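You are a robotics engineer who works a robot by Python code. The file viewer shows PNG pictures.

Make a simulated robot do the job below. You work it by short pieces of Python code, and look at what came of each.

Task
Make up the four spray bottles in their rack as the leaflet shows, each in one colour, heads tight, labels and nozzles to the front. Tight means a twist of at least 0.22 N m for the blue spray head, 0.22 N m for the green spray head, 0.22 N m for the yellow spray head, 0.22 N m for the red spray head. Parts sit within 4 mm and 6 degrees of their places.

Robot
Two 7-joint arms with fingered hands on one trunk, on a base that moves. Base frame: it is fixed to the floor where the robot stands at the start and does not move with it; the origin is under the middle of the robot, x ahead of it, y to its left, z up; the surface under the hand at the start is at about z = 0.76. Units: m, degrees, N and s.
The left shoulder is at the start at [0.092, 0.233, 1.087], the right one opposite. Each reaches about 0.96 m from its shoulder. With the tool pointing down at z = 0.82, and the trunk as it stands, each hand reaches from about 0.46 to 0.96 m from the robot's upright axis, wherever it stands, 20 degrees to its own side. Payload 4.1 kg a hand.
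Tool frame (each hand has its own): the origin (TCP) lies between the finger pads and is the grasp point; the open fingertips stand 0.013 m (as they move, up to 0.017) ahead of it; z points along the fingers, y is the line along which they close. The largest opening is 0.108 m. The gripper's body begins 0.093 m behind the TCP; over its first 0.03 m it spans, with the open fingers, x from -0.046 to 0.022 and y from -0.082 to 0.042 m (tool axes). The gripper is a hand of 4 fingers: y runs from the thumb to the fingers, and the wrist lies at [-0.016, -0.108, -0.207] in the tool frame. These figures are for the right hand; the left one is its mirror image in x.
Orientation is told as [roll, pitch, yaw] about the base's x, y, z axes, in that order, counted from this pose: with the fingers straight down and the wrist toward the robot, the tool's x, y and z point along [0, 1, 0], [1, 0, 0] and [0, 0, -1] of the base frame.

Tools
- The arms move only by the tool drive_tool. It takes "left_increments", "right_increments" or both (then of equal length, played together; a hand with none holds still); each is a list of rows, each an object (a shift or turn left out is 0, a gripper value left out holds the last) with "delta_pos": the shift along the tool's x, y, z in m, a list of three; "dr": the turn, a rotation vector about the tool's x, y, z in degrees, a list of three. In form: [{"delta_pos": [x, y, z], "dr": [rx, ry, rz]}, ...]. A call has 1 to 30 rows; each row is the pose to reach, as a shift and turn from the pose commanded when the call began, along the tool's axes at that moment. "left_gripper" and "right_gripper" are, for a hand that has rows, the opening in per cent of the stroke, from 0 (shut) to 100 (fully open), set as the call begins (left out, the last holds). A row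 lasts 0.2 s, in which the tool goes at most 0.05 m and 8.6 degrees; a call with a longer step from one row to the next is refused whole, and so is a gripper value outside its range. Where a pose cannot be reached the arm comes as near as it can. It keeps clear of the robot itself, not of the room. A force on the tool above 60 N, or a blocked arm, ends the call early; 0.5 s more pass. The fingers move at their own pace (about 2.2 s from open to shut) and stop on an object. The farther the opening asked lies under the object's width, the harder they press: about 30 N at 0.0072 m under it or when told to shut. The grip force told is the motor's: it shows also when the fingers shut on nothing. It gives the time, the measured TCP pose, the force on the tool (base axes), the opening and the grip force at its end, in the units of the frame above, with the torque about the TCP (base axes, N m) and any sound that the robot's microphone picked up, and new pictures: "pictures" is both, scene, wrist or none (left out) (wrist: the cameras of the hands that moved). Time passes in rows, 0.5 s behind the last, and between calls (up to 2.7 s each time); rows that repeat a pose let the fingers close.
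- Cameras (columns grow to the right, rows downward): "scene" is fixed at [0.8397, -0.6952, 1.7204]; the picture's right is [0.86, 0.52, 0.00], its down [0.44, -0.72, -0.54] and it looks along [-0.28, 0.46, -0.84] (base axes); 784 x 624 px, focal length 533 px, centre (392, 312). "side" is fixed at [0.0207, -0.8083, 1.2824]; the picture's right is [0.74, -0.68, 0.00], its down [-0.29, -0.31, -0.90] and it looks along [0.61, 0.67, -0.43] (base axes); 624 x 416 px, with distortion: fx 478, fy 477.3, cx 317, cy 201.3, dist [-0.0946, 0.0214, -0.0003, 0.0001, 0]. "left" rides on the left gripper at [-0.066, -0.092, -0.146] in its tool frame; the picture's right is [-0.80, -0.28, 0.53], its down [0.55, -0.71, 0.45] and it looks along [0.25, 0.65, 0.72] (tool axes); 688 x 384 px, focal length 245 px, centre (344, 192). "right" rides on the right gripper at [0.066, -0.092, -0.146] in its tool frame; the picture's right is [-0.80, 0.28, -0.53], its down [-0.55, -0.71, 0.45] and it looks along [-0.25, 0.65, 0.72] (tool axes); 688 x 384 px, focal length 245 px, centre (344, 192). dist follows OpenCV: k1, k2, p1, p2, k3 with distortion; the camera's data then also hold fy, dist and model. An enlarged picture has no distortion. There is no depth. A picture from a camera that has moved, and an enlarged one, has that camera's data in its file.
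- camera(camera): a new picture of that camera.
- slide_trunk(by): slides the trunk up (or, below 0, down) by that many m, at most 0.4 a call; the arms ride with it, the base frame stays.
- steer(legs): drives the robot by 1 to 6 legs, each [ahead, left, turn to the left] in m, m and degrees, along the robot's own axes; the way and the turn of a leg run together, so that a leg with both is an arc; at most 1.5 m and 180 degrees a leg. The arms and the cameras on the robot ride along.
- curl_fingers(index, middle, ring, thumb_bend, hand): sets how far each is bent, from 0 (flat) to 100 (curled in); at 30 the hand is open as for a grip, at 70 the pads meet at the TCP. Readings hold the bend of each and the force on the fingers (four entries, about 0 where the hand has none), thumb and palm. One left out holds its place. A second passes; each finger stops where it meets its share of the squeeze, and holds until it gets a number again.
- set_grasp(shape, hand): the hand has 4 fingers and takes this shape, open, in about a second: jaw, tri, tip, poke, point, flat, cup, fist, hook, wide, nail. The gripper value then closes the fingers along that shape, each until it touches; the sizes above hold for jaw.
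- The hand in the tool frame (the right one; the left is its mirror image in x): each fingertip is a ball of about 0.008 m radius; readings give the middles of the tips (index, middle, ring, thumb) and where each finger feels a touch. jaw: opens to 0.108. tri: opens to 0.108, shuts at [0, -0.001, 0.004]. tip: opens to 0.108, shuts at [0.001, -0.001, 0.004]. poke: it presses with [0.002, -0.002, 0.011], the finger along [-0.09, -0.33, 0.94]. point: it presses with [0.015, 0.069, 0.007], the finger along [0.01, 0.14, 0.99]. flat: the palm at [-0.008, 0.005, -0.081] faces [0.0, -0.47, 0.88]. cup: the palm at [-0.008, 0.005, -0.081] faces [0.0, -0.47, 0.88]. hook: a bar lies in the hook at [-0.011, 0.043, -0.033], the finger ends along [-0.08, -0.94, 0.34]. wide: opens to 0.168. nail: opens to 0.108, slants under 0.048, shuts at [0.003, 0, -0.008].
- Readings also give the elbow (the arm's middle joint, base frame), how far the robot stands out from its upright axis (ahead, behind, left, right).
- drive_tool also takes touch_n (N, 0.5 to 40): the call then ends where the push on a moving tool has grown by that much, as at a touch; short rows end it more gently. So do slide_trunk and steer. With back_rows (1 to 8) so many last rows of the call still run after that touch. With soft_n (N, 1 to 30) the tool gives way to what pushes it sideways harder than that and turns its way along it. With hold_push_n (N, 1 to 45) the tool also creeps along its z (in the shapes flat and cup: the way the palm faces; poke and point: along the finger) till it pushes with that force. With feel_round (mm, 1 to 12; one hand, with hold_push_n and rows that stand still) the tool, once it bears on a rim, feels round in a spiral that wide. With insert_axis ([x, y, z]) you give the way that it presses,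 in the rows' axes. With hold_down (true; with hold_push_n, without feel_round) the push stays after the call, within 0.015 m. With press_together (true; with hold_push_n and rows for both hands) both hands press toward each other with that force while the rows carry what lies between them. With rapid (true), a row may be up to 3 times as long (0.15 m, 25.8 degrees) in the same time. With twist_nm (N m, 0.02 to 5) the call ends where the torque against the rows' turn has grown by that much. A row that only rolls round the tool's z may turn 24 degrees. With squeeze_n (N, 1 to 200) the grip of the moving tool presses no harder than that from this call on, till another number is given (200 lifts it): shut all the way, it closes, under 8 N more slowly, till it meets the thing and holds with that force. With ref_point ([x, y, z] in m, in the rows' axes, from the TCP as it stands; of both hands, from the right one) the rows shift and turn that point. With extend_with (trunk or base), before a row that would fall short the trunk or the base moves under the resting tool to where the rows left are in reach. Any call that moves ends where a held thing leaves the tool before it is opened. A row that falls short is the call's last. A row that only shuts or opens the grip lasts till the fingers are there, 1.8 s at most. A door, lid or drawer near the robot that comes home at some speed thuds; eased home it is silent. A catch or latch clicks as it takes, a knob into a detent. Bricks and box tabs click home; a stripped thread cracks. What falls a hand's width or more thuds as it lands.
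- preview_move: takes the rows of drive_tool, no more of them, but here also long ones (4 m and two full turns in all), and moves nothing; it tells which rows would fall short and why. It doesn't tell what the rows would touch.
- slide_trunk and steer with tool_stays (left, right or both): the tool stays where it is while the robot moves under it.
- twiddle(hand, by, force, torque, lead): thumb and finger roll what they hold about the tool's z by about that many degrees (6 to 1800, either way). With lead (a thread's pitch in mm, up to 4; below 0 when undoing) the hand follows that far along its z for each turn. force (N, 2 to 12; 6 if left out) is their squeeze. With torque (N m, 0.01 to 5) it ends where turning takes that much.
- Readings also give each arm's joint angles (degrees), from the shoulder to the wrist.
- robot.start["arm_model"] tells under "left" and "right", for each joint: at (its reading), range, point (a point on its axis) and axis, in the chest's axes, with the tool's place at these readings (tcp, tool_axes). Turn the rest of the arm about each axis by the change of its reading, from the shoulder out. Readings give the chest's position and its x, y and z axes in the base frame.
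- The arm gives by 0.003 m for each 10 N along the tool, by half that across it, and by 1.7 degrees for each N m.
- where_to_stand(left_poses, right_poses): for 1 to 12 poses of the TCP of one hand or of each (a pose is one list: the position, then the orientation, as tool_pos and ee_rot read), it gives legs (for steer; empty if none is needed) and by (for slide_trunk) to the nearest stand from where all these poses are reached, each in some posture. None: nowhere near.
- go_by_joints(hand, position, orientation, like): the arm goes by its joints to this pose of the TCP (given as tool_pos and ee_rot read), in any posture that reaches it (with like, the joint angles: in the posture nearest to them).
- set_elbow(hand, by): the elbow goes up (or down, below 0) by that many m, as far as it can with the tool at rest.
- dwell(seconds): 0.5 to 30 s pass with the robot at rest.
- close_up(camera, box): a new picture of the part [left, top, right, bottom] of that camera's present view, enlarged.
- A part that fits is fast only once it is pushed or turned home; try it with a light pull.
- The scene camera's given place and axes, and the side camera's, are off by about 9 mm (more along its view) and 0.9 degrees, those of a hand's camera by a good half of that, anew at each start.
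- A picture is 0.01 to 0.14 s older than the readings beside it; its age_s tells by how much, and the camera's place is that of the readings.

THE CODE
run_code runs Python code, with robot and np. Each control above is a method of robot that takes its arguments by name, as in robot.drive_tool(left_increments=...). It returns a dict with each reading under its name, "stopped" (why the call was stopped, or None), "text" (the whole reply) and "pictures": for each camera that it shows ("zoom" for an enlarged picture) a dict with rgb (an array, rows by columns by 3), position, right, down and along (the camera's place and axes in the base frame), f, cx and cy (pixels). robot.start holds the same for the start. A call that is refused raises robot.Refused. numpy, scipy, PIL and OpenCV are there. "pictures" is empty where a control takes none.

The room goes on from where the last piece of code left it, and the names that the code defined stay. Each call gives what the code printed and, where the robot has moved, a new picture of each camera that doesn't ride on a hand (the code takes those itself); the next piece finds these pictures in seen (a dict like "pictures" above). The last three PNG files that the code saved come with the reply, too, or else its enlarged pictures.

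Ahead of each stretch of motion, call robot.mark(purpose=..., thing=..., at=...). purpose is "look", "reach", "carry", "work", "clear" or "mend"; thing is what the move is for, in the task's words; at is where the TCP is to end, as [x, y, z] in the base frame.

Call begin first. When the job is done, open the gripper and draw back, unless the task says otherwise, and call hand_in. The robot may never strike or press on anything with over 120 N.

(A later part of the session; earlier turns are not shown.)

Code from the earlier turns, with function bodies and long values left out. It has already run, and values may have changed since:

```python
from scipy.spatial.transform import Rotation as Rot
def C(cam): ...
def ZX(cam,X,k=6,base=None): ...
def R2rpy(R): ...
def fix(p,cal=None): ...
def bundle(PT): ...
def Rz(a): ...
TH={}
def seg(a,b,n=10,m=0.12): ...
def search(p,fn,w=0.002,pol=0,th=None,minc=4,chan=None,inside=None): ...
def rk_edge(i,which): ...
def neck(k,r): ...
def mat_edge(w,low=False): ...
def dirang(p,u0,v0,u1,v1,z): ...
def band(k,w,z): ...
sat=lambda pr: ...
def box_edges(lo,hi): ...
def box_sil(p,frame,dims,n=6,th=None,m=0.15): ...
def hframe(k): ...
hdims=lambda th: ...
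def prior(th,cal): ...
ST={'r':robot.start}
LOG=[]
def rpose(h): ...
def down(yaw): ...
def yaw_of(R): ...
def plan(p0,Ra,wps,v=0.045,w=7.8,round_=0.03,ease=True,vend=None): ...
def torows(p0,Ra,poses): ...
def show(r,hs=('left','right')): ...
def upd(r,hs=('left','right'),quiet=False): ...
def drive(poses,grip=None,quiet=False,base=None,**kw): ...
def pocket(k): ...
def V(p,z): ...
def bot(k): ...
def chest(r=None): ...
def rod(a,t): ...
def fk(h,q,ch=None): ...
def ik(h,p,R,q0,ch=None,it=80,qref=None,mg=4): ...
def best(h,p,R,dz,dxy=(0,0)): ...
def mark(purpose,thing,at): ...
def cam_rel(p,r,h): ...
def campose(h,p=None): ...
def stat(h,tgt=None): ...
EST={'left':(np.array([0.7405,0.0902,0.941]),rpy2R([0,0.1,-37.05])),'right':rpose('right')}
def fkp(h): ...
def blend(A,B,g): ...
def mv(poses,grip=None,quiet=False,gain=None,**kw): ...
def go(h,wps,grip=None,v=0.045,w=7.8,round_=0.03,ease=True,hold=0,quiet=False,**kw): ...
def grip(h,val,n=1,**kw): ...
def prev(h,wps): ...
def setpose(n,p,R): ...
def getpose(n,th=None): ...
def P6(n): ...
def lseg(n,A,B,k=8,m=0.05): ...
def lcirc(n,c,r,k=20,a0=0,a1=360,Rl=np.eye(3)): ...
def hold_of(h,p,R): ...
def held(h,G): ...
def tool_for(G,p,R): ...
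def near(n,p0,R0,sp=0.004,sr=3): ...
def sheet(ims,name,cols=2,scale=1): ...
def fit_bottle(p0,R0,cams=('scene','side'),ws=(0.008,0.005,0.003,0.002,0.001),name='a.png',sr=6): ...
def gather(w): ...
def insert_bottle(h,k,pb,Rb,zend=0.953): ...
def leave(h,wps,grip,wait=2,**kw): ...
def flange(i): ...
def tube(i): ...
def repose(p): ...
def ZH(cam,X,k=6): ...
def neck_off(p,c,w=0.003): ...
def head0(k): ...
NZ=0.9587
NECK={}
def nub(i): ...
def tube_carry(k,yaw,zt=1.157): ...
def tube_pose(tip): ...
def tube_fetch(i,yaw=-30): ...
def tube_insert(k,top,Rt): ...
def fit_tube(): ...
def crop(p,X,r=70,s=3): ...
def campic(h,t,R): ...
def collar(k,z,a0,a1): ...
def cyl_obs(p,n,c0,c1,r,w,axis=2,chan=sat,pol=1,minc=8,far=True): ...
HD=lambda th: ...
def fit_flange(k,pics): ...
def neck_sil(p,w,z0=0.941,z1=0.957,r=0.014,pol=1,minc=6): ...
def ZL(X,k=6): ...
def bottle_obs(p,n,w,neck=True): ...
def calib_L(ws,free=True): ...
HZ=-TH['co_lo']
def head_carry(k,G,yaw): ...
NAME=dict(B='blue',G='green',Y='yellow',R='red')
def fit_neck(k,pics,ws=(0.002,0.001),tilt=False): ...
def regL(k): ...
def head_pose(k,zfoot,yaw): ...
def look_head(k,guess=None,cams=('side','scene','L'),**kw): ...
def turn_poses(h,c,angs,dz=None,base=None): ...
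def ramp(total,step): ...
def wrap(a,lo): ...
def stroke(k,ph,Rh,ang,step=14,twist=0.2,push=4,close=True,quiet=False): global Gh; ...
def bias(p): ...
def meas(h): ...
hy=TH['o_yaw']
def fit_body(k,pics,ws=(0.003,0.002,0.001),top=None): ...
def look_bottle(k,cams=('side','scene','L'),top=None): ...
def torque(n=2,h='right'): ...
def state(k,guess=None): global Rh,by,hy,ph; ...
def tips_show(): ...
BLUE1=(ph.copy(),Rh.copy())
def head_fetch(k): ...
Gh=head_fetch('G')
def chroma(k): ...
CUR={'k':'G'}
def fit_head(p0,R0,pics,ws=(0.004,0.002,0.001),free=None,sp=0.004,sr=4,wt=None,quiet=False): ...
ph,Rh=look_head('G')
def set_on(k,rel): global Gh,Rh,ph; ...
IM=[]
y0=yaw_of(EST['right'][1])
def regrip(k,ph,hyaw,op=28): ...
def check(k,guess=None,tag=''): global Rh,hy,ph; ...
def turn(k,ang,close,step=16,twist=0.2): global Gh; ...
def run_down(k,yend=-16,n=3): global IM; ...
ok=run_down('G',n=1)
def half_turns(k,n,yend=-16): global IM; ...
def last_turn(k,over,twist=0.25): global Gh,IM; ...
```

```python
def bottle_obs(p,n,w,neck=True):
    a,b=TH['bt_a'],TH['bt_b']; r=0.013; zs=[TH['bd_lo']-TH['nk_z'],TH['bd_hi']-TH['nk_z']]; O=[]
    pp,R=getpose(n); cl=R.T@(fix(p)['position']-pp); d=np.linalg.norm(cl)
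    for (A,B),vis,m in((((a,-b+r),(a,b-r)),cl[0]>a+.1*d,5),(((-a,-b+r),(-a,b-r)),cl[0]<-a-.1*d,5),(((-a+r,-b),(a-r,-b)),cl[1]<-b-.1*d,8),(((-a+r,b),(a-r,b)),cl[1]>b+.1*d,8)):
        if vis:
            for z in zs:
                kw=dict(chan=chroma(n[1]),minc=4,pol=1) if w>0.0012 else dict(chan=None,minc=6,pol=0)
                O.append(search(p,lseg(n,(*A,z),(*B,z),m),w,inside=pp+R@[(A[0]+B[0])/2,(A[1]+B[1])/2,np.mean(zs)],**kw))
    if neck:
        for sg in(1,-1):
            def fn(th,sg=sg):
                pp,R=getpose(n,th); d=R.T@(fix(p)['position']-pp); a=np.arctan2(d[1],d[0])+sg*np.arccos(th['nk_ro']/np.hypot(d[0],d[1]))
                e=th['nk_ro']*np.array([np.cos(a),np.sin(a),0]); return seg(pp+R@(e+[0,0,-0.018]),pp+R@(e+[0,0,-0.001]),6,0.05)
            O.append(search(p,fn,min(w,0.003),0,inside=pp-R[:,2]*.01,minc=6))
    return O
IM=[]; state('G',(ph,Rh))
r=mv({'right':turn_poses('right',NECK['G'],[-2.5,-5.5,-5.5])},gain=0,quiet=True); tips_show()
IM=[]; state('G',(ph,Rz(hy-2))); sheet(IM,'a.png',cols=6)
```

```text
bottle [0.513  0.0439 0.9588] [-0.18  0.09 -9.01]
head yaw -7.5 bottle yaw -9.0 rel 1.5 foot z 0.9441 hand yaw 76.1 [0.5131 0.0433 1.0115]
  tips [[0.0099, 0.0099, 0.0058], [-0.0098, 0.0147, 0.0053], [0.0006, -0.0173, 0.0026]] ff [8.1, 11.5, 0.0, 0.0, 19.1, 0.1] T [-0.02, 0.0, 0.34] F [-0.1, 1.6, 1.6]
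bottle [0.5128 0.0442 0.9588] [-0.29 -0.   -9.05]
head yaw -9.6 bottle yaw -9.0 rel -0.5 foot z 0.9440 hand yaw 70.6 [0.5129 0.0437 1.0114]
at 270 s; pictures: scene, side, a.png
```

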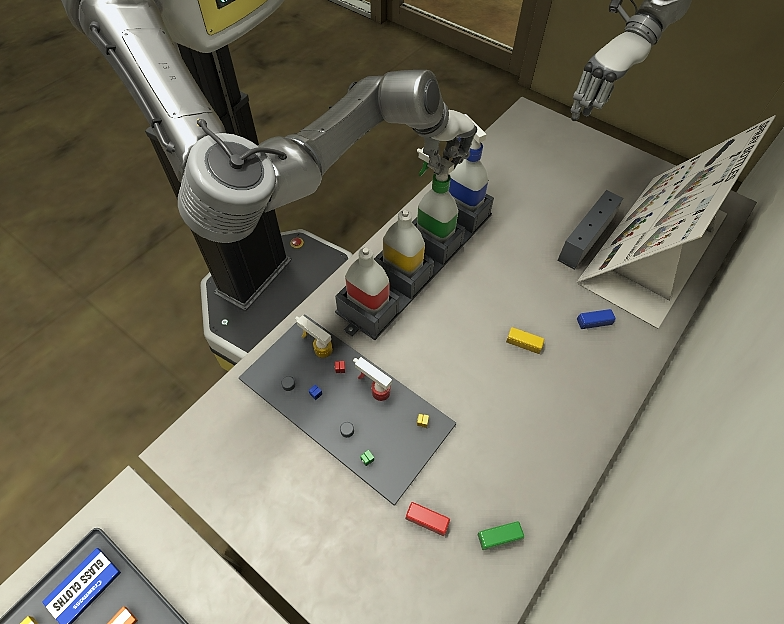

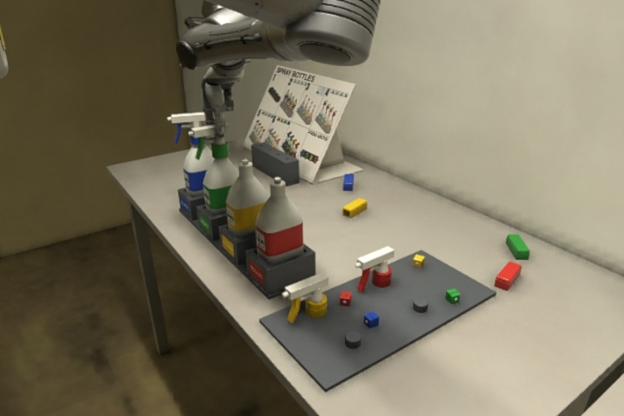

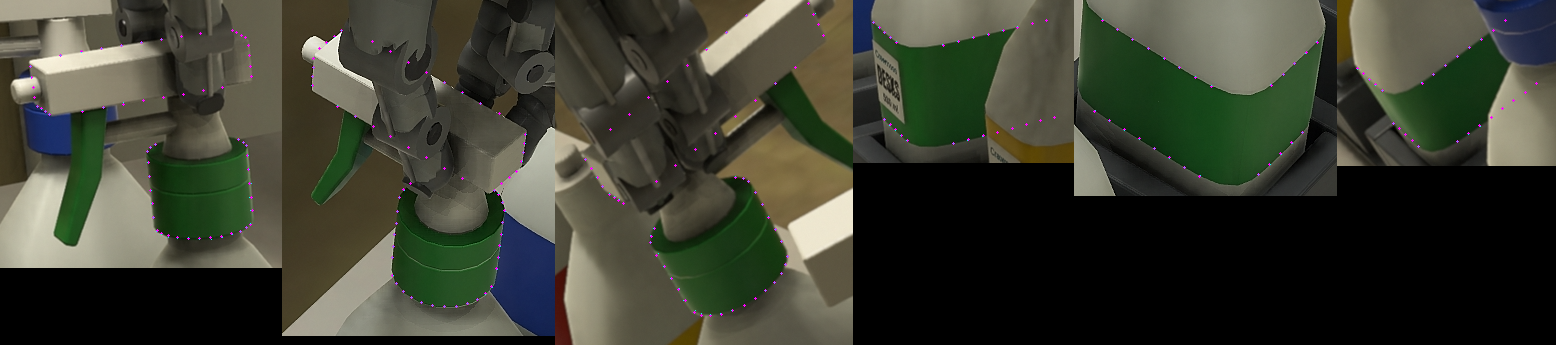

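```python
HP={'G':(ph.copy(),Rh.copy())}
CUR['k']='B'; ph,Rh=BLUE1; hy=-28.2; NECK['B']=V(ph+Rh@[0,0,-0.053],NZ)
t,R=EST['right']; Rg=down(hy+90); g=V(NECK['B'],ph[2]-0.0055)+Rg@[0,0.0008,0]
mark('mend','blue spray head',g)
leave('right',[(V(t,1.04),R),(V(g,1.04),Rg),(g,Rg)],28,wait=1,round_=0.012,v=0.035,quiet=True)
IM=[]; check('B',(ph,Rh),'free')
def unturn(k,ang,step=16,slow=False):
    global Gh
    Gh=hold_of('right',ph,Rh)
    angs=ramp(ang,step) if not slow else np.concatenate([[4,9,15,22],22+ramp(ang-22,step)])
    return mv({'right':[EST['right']]*(3 if slow else 2)+turn_poses('right',NECK[k],angs)},{'right':0},squeeze_n=20,hold_push_n=3,twist_nm=0.7,quiet=True)
r=unturn('B',170-yaw_of(EST['right'][1]),slow=True); check('B',tag='undo 1'); tips_show()
CUR['k']='G'; g=fit_head(*HP['G'],[ZX('scene',HP['G'][0]-[0,0,.04]),ZX('side',HP['G'][0]-[0,0,.04])]); HP['G']=g; CUR['k']='B'
sheet(IM,'a.png',cols=6)
```

```text
free t 272.8 head yaw -28.7 foot z 0.9443 off [0.2 0. ] tilt 0.2 Tz -0.01 F [0.4, -1.1, 0.5] elbow z 1.230 
undo 1 t 277.5 head yaw 78.2 foot z 0.9453 off [0.5 1. ] tilt 0.7 Tz -0.02 F [0.3, 0.0, 3.9] elbow z 1.294 
  tips [[0.009, 0.013, 0.0045], [-0.0089, 0.0119, 0.0045], [-0.0001, -0.0149, 0.0029]] ff [9.7, 9.4, 0.0, 0.0, 18.4, 0.0] T [-0.02, 0.06, -0.02] F [0.3, 0.0, 3.9]
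n 108 median |e| mm 0.124 p90 0.420
head top [0.5129 0.044  1.0114] rpy [ 0.02  0.37 -8.84] collar foot [0.5125 0.0441 0.9439] vs guess [-0.   0.3 -0. ]
at 278 s; pictures: scene, side, a.png
```

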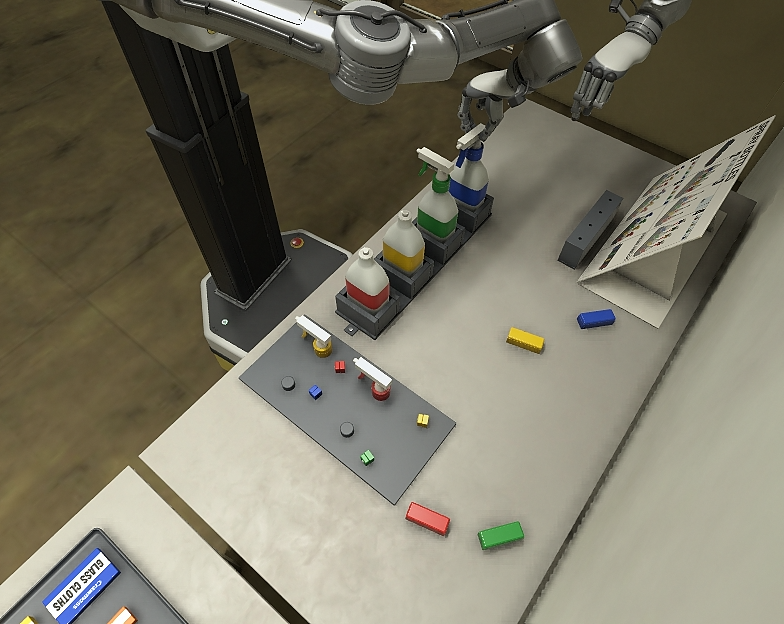

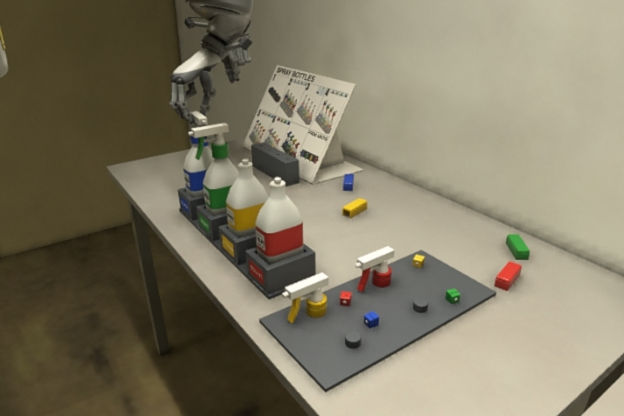

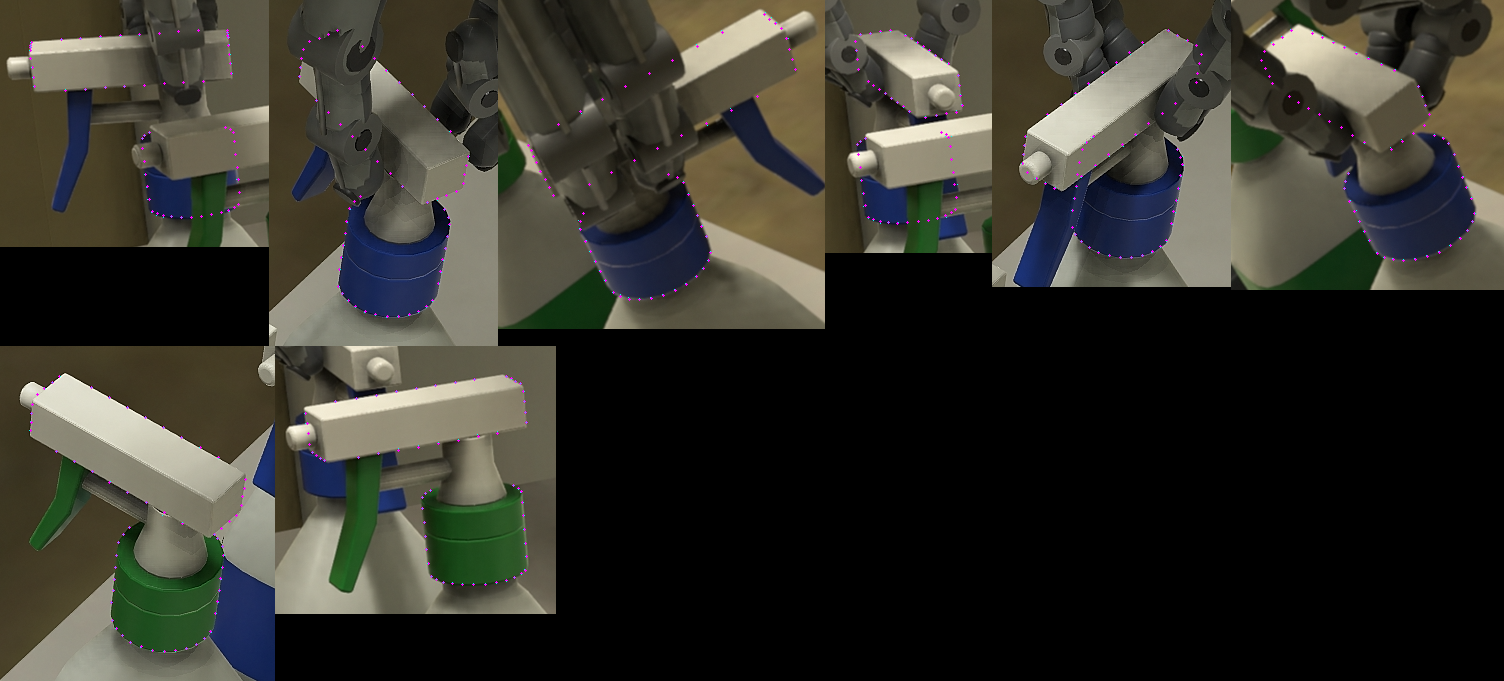

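```python
def regrip(k,ph,hyaw,op=28,sg=1):
    t,R=EST['right']; y0=wrap(yaw_of(R),-100); y1=y0+180*sg+((hyaw+90-y0+90)%180-90)
    c=V(NECK[k],ph[2]-0.0055)+down(y1)@[0,0.0008,0]; zc=ph[2]+0.019
    ps=[(t,R),(V(t,t[2]+0.012),R),(V(c,zc),down(y0))]
    ps+=[(V(c,zc),down(y0+a_)) for a_ in ramp(y1-y0,22)]
    ps+=[(V(c,z),down(y1)) for z in(zc-0.008,c[2]+0.005,c[2])]
    r=mv({'right':ps},{'right':op},gain=0.3,quiet=True)
    assert not r['stopped'],r['stopped']
    return y1
for i in range(3):
    z=(ph+Rh@[0,0,-HZ])[2]
    regrip('B',ph,hy,sg=-1); IM=[]; z1,tilt=check('B',(V(NECK['B'],ph[2]),Rz(hy)),'  free')
    if tilt>3 or abs(z1-z)>0.0015: break
    r=unturn('B',170-wrap(yaw_of(EST['right'][1]),-100)); z,tilt=check('B',tag='undo')
    if r['stopped'] or tilt>3: break
sheet(IM,'a.png',cols=6)
```

```text
free t 282.2 head yaw 78.3 foot z 0.9453 off [-0.5 -0.7] tilt 0.7 Tz -0.02 F [-0.8, 0.4, 0.1] elbow z 1.225 
undo t 287.3 head yaw -99.2 foot z 0.9470 off [ 1.6 -0.6] tilt 0.2 Tz -0.05 F [0.1, 1.8, 4.9] elbow z 1.309 
  free t 293.0 head yaw -98.9 foot z 0.9470 off [-0.2 -0.1] tilt 0.7 Tz -0.01 F [0.3, -0.3, 0.7] elbow z 1.246 
undo t 297.1 head yaw 0.9 foot z 0.9475 off [ 1.2 -1.7] tilt 0.9 Tz -0.02 F [0.0, 0.4, 1.1] elbow z 1.441 
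  free t 301.5 head yaw 1.0 foot z 0.9473 off [0.5 0. ] tilt 0.4 Tz 0.01 F [0.0, -0.9, -0.2] elbow z 1.309 
undo t 306.8 head yaw -113.2 foot z 0.9387 off [2.8 5.8] tilt 3.0 Tz -0.04 F [-1.1, 2.1, 3.5] elbow z 1.406
at 307 s; pictures: scene, side, a.png
```

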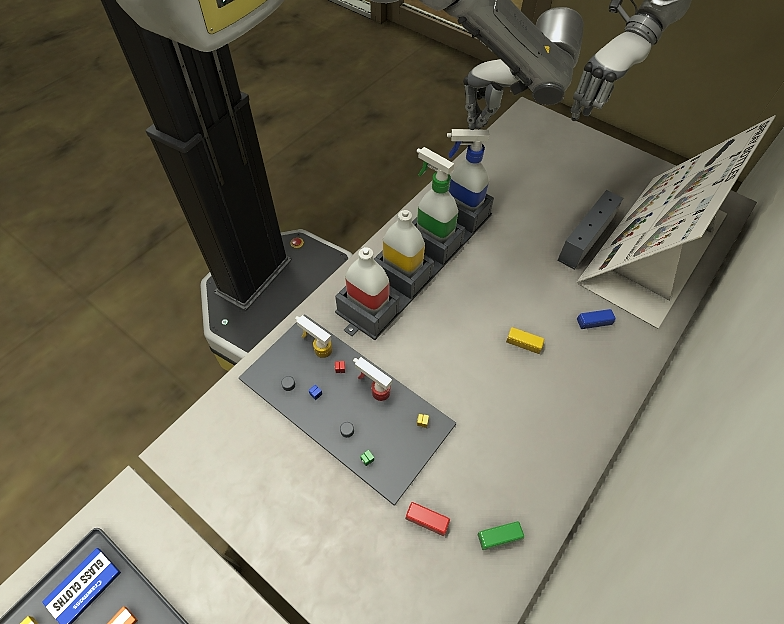

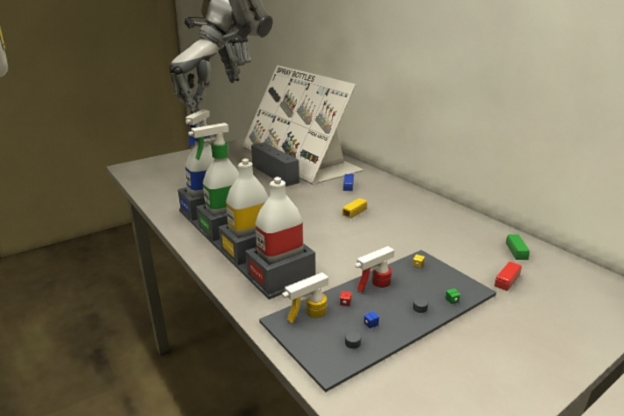

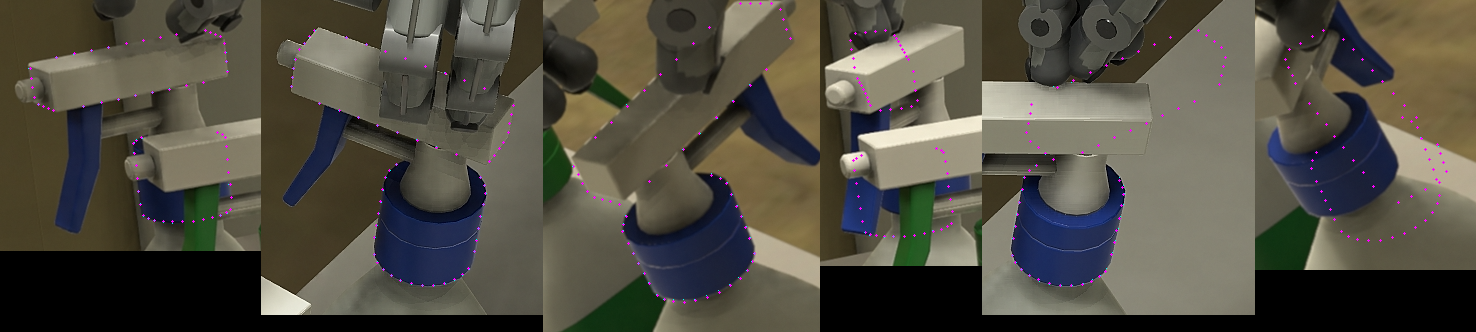

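```python
for r in LOG[-7:]:
    ex=[l for l in r['text'].split('\n') if not l.startswith(('left_','right_','t:','trunk travel','robot x','stands out','chest ','at '))]
    print(r['t'],r['right_tool_pos'],r['right_ee_rot'],r['right_wrist_force'],r['right_width'],r['right_joint angles'],r['right_elbow'],r['chest position'],r['left_tool_pos'],r['left_wrist_force'],ex)
print(EST['right'][0],R2rpy(EST['right'][1]),ST['r']['right_fingertips'],ST['r'].get('right_touch'))
c=V(NECK['B'],1.0)
sheet([ZX('scene',c,4),ZX('side',c,3),ZL(c,2.5),C('right')],'a.png')
```

```text
277.5 [0.5277, 0.1645, 1.0049] [-0.3, -0.4, 169.8] [0.3, 0.0, 3.9] 0.0131 [79.3, 0.4, -73.7, 56.4, 113.0, -90.5, -101.8] [0.4434, -0.1161, 1.2938] [0.0062, 0.0031, 1.3738] [0.7012, 0.2602, 1.0595] [0.5, 0.4, -0.2] ["right joints allow a turn about the tool's z of: [240.0, -80.0]"]
282.2 [0.5283, 0.1634, 1.0054] [-0.5, -0.6, -12.0] [-0.8, 0.4, 0.1] 0.0327 [68.6, 5.5, -86.6, 98.7, 31.9, -103.1, 117.5] [0.4335, -0.1688, 1.2251] [0.0054, 0.0021, 1.3722] [0.7012, 0.2605, 1.0594] [0.0, 0.4, -0.2] ["right joints allow a turn about the tool's z of: [60.0, -100.0]"]
287.3 [0.5292, 0.1645, 1.0057] [-0.1, -0.3, 169.7] [0.1, 1.8, 4.9] 0.01 [82.2, 1.0, -77.9, 56.4, 118.0, -88.2, -102.5] [0.4462, -0.1154, 1.3087] [0.0052, 0.0023, 1.3723] [0.701, 0.2602, 1.0596] [0.0, -0.1, -0.2] ["right joints allow a turn about the tool's z of: [70.0, -80.0]"]
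293.0 [0.5299, 0.1625, 1.0072] [-0.1, -0.4, -9.0] [0.3, -0.3, 0.7] 0.0313 [70.9, 7.2, -88.7, 100.5, 33.6, -99.6, 117.7] [0.4411, -0.1779, 1.246] [0.0054, 0.0021, 1.3726] [0.7011, 0.2608, 1.0601] [0.3, 0.7, 0.2] ["right joints allow a turn about the tool's z of: [70.0, -100.0]"]
297.1 [0.5309, 0.1643, 1.0079] [-0.1, 0.0, 93.2] [0.0, 0.4, 1.1] 0.0123 [100.2, 18.1, -116.8, 98.7, 88.1, -8.2, 8.2] [0.4704, -0.1963, 1.4406] [0.0054, 0.0022, 1.3725] [0.7012, 0.2605, 1.0602] [-1.0, 0.5, -0.3] ["right hand out of reach, approached as far as the arm can: row 10 (row 10: the arm can't take that pose from this posture; short by 0.0 m and 10.0 degrees)", "right joints allow a turn about the tool's z of: [0.0, 0.0]"]
301.5 [0.527, 0.1633, 1.0335] [-0.1, -0.2, -75.7] [0.0, -0.9, -0.2] 0.0309 [83.6, -6.1, -84.7, 75.3, 75.6, -115.8, 173.3] [0.4297, -0.0724, 1.3092] [0.0073, 0.0021, 1.3737] [0.7012, 0.2607, 1.0577] [-0.5, 0.6, -0.2] ['right hand out of reach, approached as far as the arm can: row 12 (row 12: joint 6, 7 at its end (1 is at the shoulder); short by 0.001 m and 3.0 degrees)', "right joints allow a turn about the tool's z of: [0.0, -290.0]"]
306.8 [0.5279, 0.1656, 1.0261] [-0.1, -0.4, 169.8] [-1.1, 2.1, 3.5] 0.0 [104.1, -5.8, -147.1, 47.7, 12.1, 77.5, 34.7] [0.4318, -0.0575, 1.406] [0.0073, 0.0037, 1.374] [0.7013, 0.2611, 1.0575] [0.7, -0.8, 0.1] ["right joints allow a turn about the tool's z of: [240.0, -40.0]"]
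[0.5269 0.1642 1.0267] [ -0.1069  -0.4162 169.8425] [[0.0108, 0.0057, 0.0057], [-0.0095, -0.0063, 0.0002], [-0.0268, -0.0078, -0.0643], [0.0022, -0.0009, 0.0006]] None
at 307 s; pictures: a.png
```

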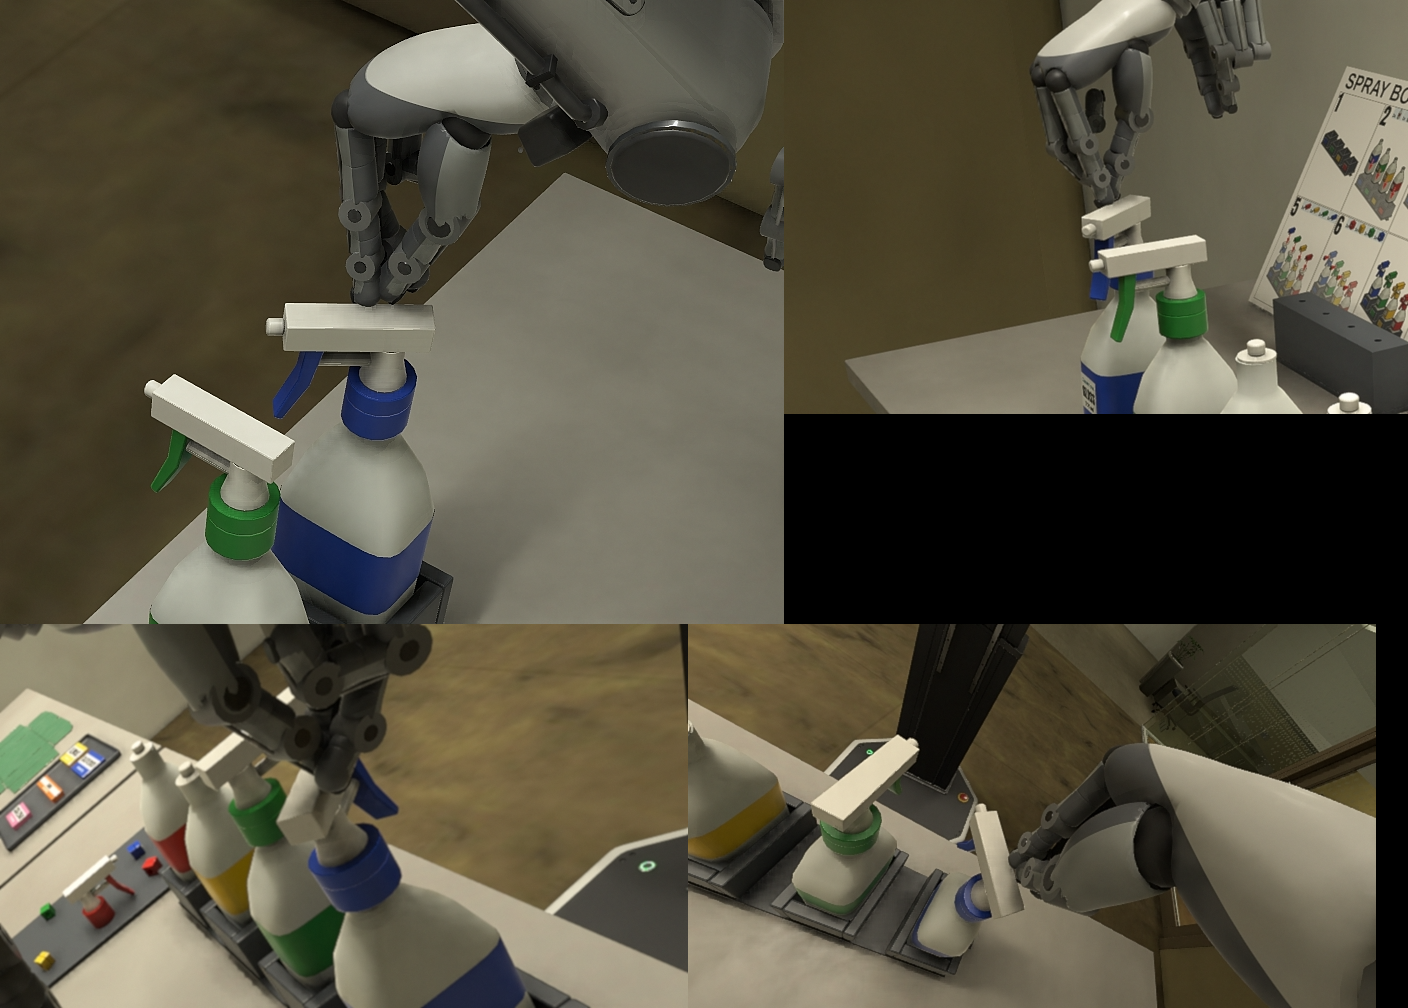

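```python
_mv=mv
class Short(Exception): pass
def mv(poses,grip=None,quiet=False,gain=None,**kw):
    r=_mv(poses,grip,quiet,gain,**kw)
    bad=[l for l in r['text'].split('\n') if 'out of reach' in l or 'short by' in l]
    snd=[l for l in r['text'].split('\n') if any(w in l for w in('sound','heard','click','thud','crack','microphone'))]
    if snd: print('SOUND',snd)
    if bad: raise Short(bad[0])
    return r
t,R=EST['right']
mark('mend','blue spray head',t+[0,0,0.012])
mv({'right':[(t+[0,0,0.006],R),(t+[0,0,0.012],R),(t+[0,0,0.012],R)]},{'right':30})
IM=[]; ph,Rh=look_head('B',(V(NECK['B'],1.015),Rz(31)),ws=(0.008,0.004,0.002,0.001),sp=0.01,sr=10); hy=TH['o_yaw']
look_bottle('B',top=ph+Rh@[0,0,-0.053])
for end in(-59,-10,121):
    print(end,prev('right',[(EST['right'][0],down(y)) for y in np.linspace(170,end,13)[1:]]))
sheet(IM,'a.png',cols=6)
```

```text
right pos [0.5267 0.1672 1.0381] rot [-0.2, -0.3, 169.6] F [-0.2, -0.2, -0.4] T [-0.02, 0.03, -0.01] w 0.0327 gf 0.2 ff [0.0, 0.1, 0.1, 0.0, 0.0, 0.1]
t 308.5 stopped: None ["right joints allow a turn about the tool's z of: [240.0, -50.0]"]
  est [0.5267 0.1643 1.0386] [ -0.13  -0.41 169.8 ] meas-tgt [-1.3  0.8 -0.7] fk-est [-2.5  3.5  1.1] q [104.1, -3.7, -141.9, 48.3, 6.8, 77.5, 37.6]
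n 135 median |e| mm 0.233 p90 0.660
head top [0.5273 0.1622 1.0154] rpy [ 0.1  -0.06 30.97] collar foot [0.5273 0.1623 0.948 ] vs guess [-0.  -0.3  0.4]
bottle [0.5272 0.1626 0.9588] [ 0.09 -0.09 -7.12]
-59 every row is in reach
-10 every row is in reach
121 every row is in reach
at 309 s; pictures: scene, side, a.png
```

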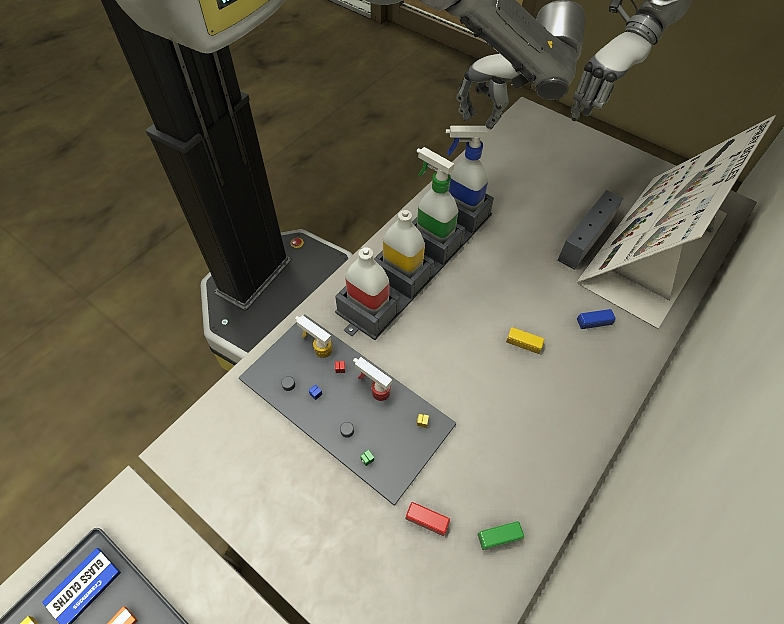

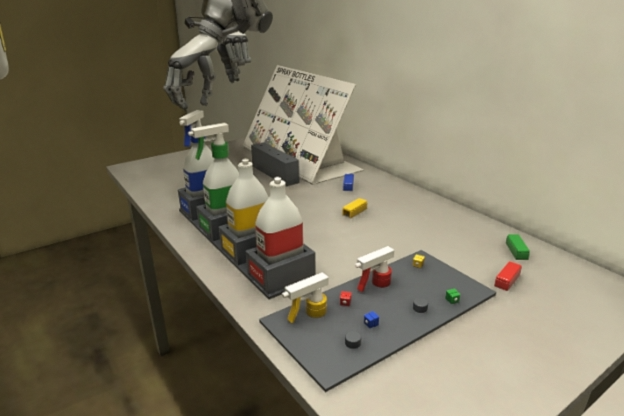

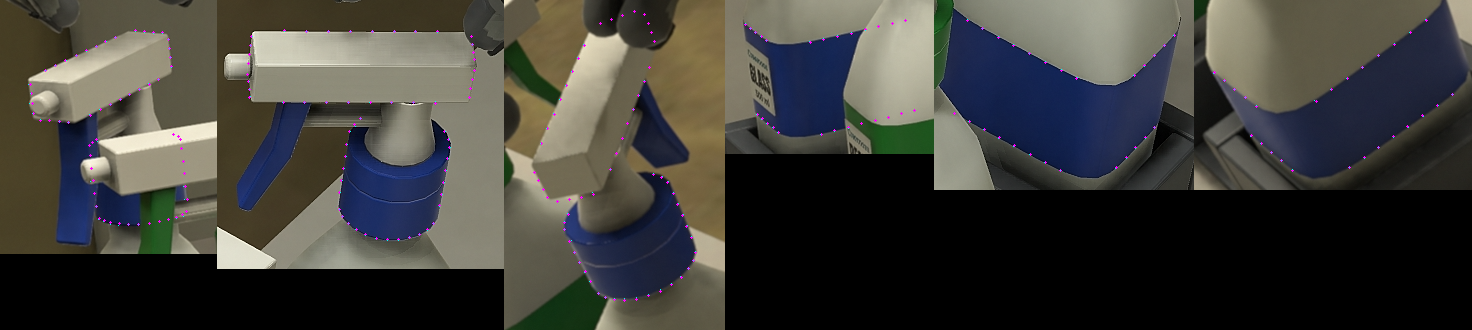

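```python
NECK['B']=V(ph+Rh@[0,0,-0.053],NZ)
y1=hy-90; c=V(NECK['B'],ph[2]-0.0055)+down(y1)@[0,0.0008,0]; zc=ph[2]+0.021; y0=yaw_of(EST['right'][1])
mark('mend','blue spray head',c)
ps=[(V(c,zc),down(y0+a_)) for a_ in ramp(y1-y0,16)]
r=mv({'right':ps},gain=0.3); print(r['right_elbow'])
print(prev('right',[(c,down(y)) for y in np.linspace(y1,170,15)]))
```

```text
right pos [0.5295 0.1632 1.0353] rot [0.5, -0.1, -58.9] F [-0.5, -0.2, 0.1] T [0.0, -0.03, -0.02] w 0.0327 gf 0.1 ff [0.0, 0.0, 0.0, 0.1, 0.1, 0.0]
t 312.8 stopped: None ["right joints allow a turn about the tool's z of: [10.0, -280.0]"]
  est [0.5279 0.1616 1.0361] [  0.14  -0.03 -58.97] meas-tgt [ 0.6  0.1 -1.2] fk-est [-0.3  2.1  1.8] q [95.6, -2.4, -97.8, 85.5, 81.4, -100.0, 166.2]
[0.4418, -0.074, 1.3777]
right hand would fall short: row 13, 14, 15 (row 13: joint 6, 7 at its end (1 is at the shoulder); short by 0.001 m and 144.0 degrees; another posture of the arm reaches the last pose; with extend_with the robot looks for a place from which the rows are in reach)
at 313 s; pictures: scene, side
```

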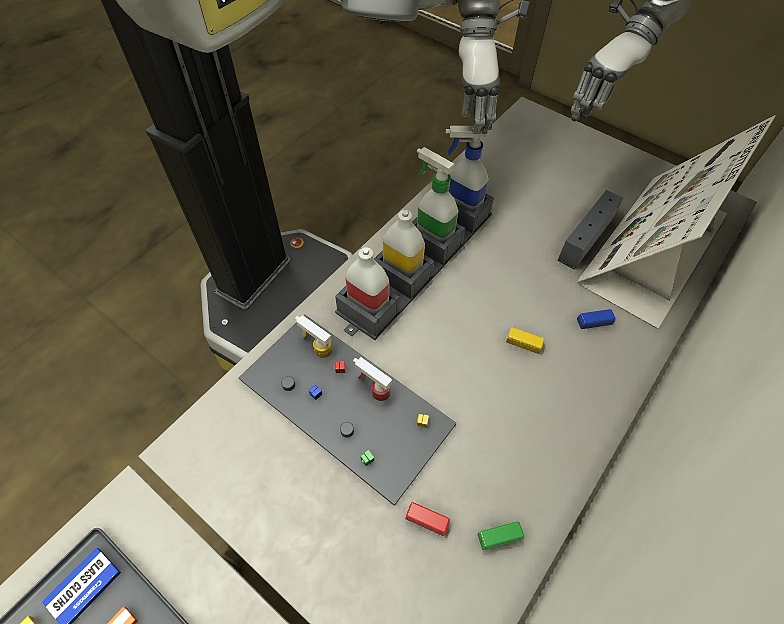

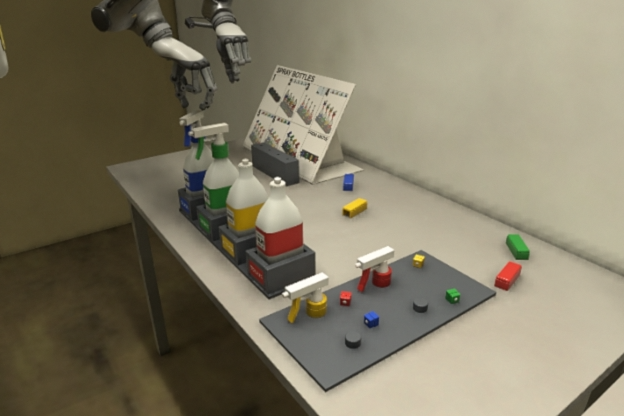

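```python
def torows(p0,Ra,poses):
    rows=[];last=np.zeros(3)
    for p,R in poses:
        v=Rot.from_matrix(Ra.T@R).as_rotvec(degrees=True); n=np.linalg.norm(v)
        if n>60:
            alt=v*(n-360)/n
            if np.linalg.norm(alt-last)<np.linalg.norm(v-last): v=alt
        last=v; rows.append(dict(delta_pos=[float(x) for x in Ra.T@(p-p0)],dr=[float(x) for x in v]))
    return rows
def elbow_to(h,z):
    by=z-ST['r'][h+'_elbow'][2]
    r=upd(robot.set_elbow(hand=h,by=float(by)),quiet=True); print('elbow',r[h+'_elbow'],r[h+'_joint angles'],r['stopped'],(meas(h)[0]-EST[h][0])*1000)
mv({'right':[(V(c,z),down(y1)) for z in(zc-0.009,c[2]+0.005,c[2])]},quiet=True)
r=unturn('B',70); IM=[]; check('B',tag='undo'); tips_show()
elbow_to('right',1.16)
txt=prev('right',turn_poses('right',NECK['B'],np.linspace(0,170-yaw_of(EST['right'][1]),12)[1:])); print(txt)
if 'every row' in txt:
    Gh=hold_of('right',ph,Rh)
    r=mv({'right':turn_poses('right',NECK['B'],ramp(170-yaw_of(EST['right'][1]),16))},hold_push_n=3,twist_nm=0.7,quiet=True); check('B',tag='undo'); print(r['right_joint angles'])
sheet(IM,'a.png',cols=6)
```

```text
undo t 317.6 head yaw 100.6 foot z 0.9486 off [-1.8  0.5] tilt 0.4 Tz -0.02 F [1.1, 0.4, 3.5] elbow z 1.387 
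  tips [[0.0095, 0.0123, 0.005], [-0.0088, 0.0121, 0.0043], [-0.0006, -0.0161, 0.0027]] ff [9.8, 10.8, 0.0, 0.0, 19.6, 0.0] T [-0.01, -0.01, -0.02] F [1.1, 0.4, 3.5]
elbow [0.4058, -0.2104, 1.1636] [56.7, 8.3, -77.3, 102.7, 18.4, -94.1, 86.7] None [-0.1928  0.0827  0.2194]
every row is in reach
undo t 321.9 head yaw -100.5 foot z 0.9502 off [ 0.5 -0.9] tilt 0.2 Tz -0.05 F [-0.8, -0.3, 3.0] elbow z 1.296 
[79.5, 1.5, -72.8, 58.7, 112.7, -90.8, -100.5]
at 322 s; pictures: scene, side, a.png
```

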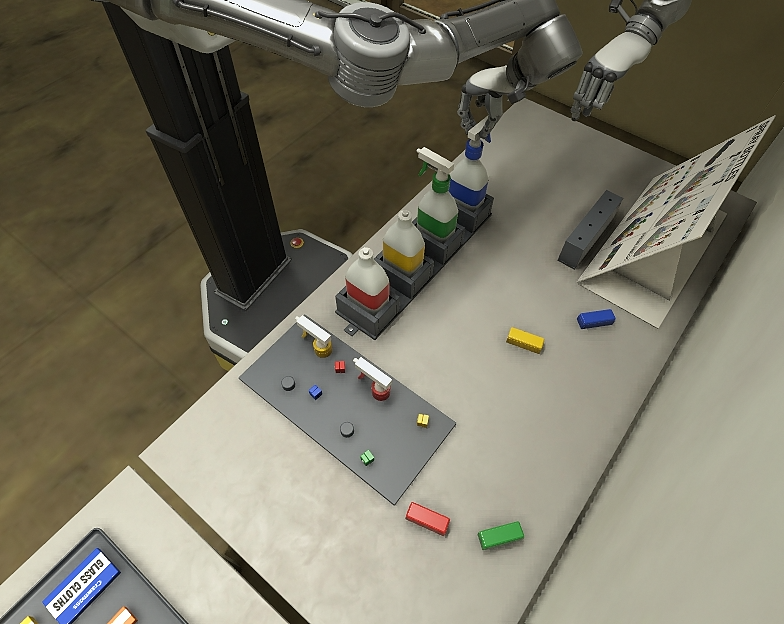

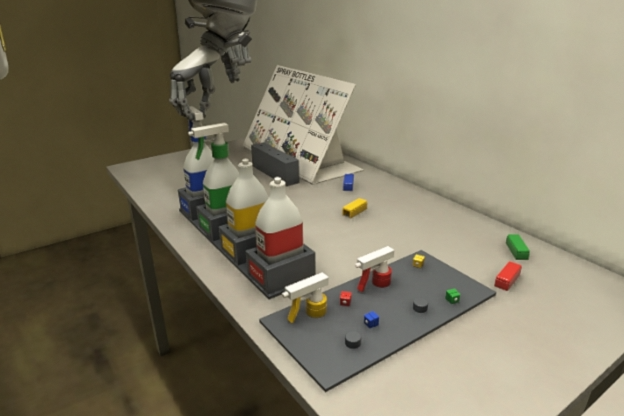

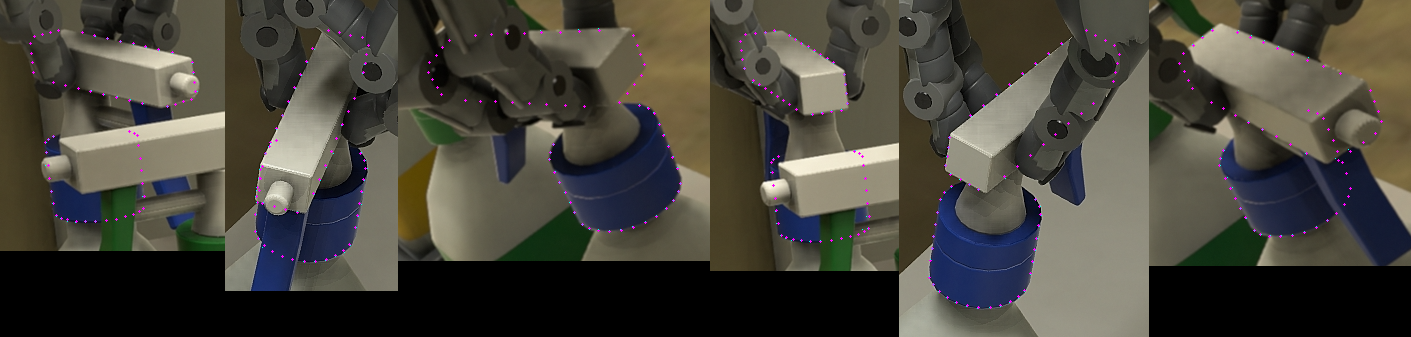

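```python
regrip('B',ph,hy,sg=-1); IM=[]; check('B',(V(NECK['B'],ph[2]),Rz(hy)),'  free')
if ST['r']['right_elbow'][2]>1.18: elbow_to('right',1.13)
look_bottle('B',top=ph+Rh@[0,0,-0.058]); byaw=TH['sB_yaw']
ang=wrap(byaw+19-hy,0); print(ang)
r=unturn('B',ang,step=14); check('B',tag='undo')
Gh=hold_of('right',ph,Rh); t,R=EST['right']
r=mv({'right':[(t+[0,0,z],R) for z in(0.003,0.006,0.008)]},gain=0,quiet=True)
IM=[]; check('B',tag='lifted'); look_bottle('B'); sheet(IM,'a.png',cols=6)
```

```text
free t 326.6 head yaw -100.2 foot z 0.9501 off [0.  0.2] tilt 0.6 Tz -0.02 F [0.6, 0.8, 0.0] elbow z 1.232 
elbow [0.3701, -0.159, 1.1315] [51.1, -1.3, -70.6, 95.0, 10.6, -109.8, 94.9] None [-0.7008  0.0804  0.6265]
bottle [0.5275 0.1626 0.9589] [ 0.03 -0.27 -5.68]
113.52978106348128
undo t 331.7 head yaw 8.5 foot z 0.9509 off [ 0.1 -1.8] tilt 1.4 Tz -0.02 F [0.7, 1.6, 2.7] elbow z 1.266 
lifted t 332.8 head yaw 9.0 foot z 0.9572 off [ 0.3 -1.4] tilt 0.3 Tz -0.07 F [0.2, 0.2, -0.3] elbow z 1.268 
bottle [0.5272 0.1623 0.9589] [ 0.12 -0.12 -6.15]
at 333 s; pictures: scene, side, a.png
```

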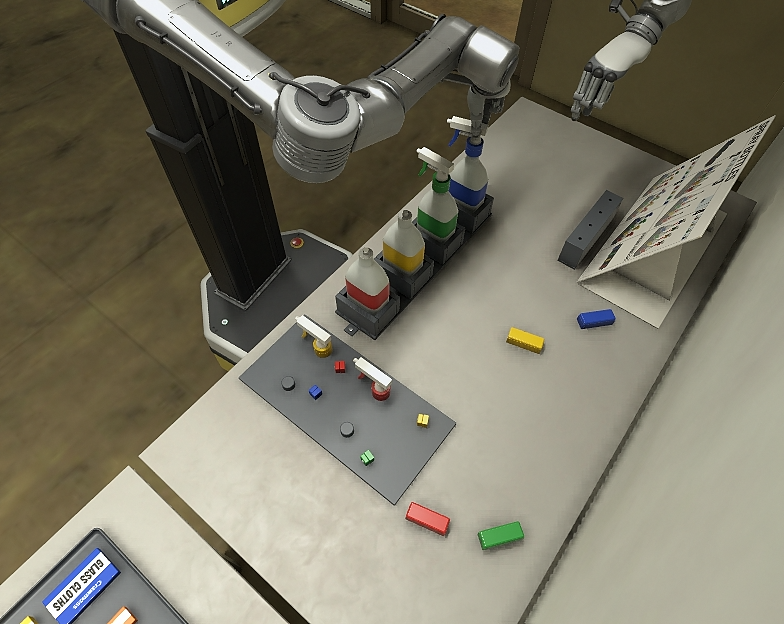

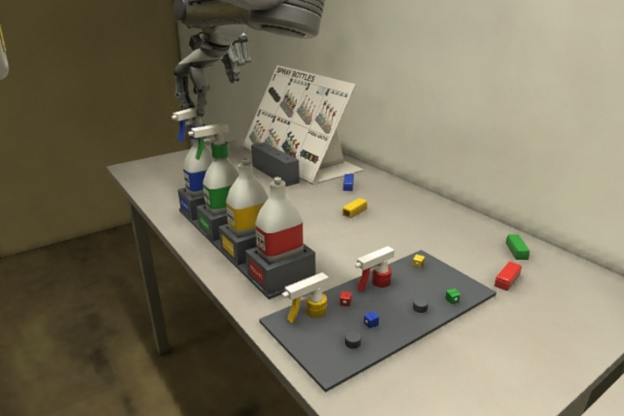

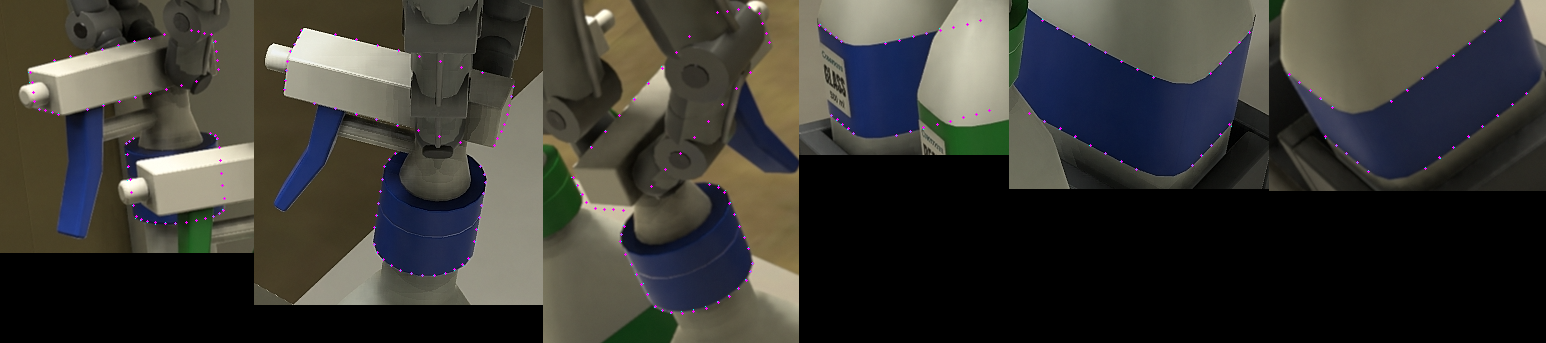

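```python
def set_on(k,rel):
    global Gh,ph,Rh
    Gh=hold_of('right',ph,Rh); y=TH['s'+k+'_yaw']+rel; z0=(ph+Rh@[0,0,-HZ])[2]
    ps=[head_pose(k,z,y) for z in [z0-0.0005]+[z for z in(0.963,0.959,0.955,0.952,0.949,0.946) if z<z0-0.001]]
    r=mv({'right':ps},touch_n=4,quiet=True); print(r['stopped'],r['right_wrist_force'])
    ph,Rh=look_head(k); z=(ph+Rh@[0,0,-HZ])[2]; print('start rel',TH['o_yaw']-TH['s'+k+'_yaw'])
    return z
NECK['B']=V(getpose('sB')[0],NZ)
IM=[]; z=set_on('B',18.5); rel=TH['o_yaw']-TH['sB_yaw']
if z<0.952 and 16<rel<21:
    ok=run_down('B',n=3); print(ok)
sheet(IM,'a.png',cols=6)
```

```text
stopped in row 5 (right hand): the force on the tool changed by as much as was asked; the commanded pose now lies on the row's line, as far along as the tool got [0.9, 0.0, 1.3]
n 116 median |e| mm 0.250 p90 0.764
head top [0.527  0.1623 1.0185] rpy [ 0.58  0.11 13.24] collar foot [0.5267 0.163  0.951 ] vs guess [-0.7 -0.7  0. ]
start rel 19.39277811087829
turn 1 t 337.4 head yaw -106.1 foot z 0.9501 off [ 0.4 -0.8] tilt 0.2 Tz 0.05 F [-0.7, 1.1, 3.9] elbow z 1.126 
  free t 343.0 head yaw -105.5 foot z 0.9498 off [-0.2  0.6] tilt 0.4 Tz 0.05 F [-0.5, -0.1, -1.1] elbow z 1.300 
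turn 2 t 347.7 head yaw 77.7 foot z 0.9482 off [-0.3  0.4] tilt 0.8 Tz 0.04 F [0.1, 0.0, 4.6] elbow z 1.141 
  free t 352.8 head yaw 77.3 foot z 0.9483 off [-0.1 -0.4] tilt 0.5 Tz -0.04 F [0.8, 0.1, 0.4] elbow z 1.301 
turn 3 t 357.9 head yaw -104.5 foot z 0.9469 off [0.1 2. ] tilt 0.7 Tz 0.04 F [-0.5, -0.1, 4.9] elbow z 1.141 
  free t 362.9 head yaw -103.5 foot z 0.9467 off [-0.1  0.1] tilt 0.6 Tz 0.02 F [-0.6, 0.5, -0.3] elbow z 1.301 
turn 4 t 367.8 head yaw 75.3 foot z 0.9450 off [-0.3  0.4] tilt 0.7 Tz 0.04 F [-0.6, -0.3, 5.0] elbow z 1.145 
True
at 368 s; pictures: scene, side, a.png
```

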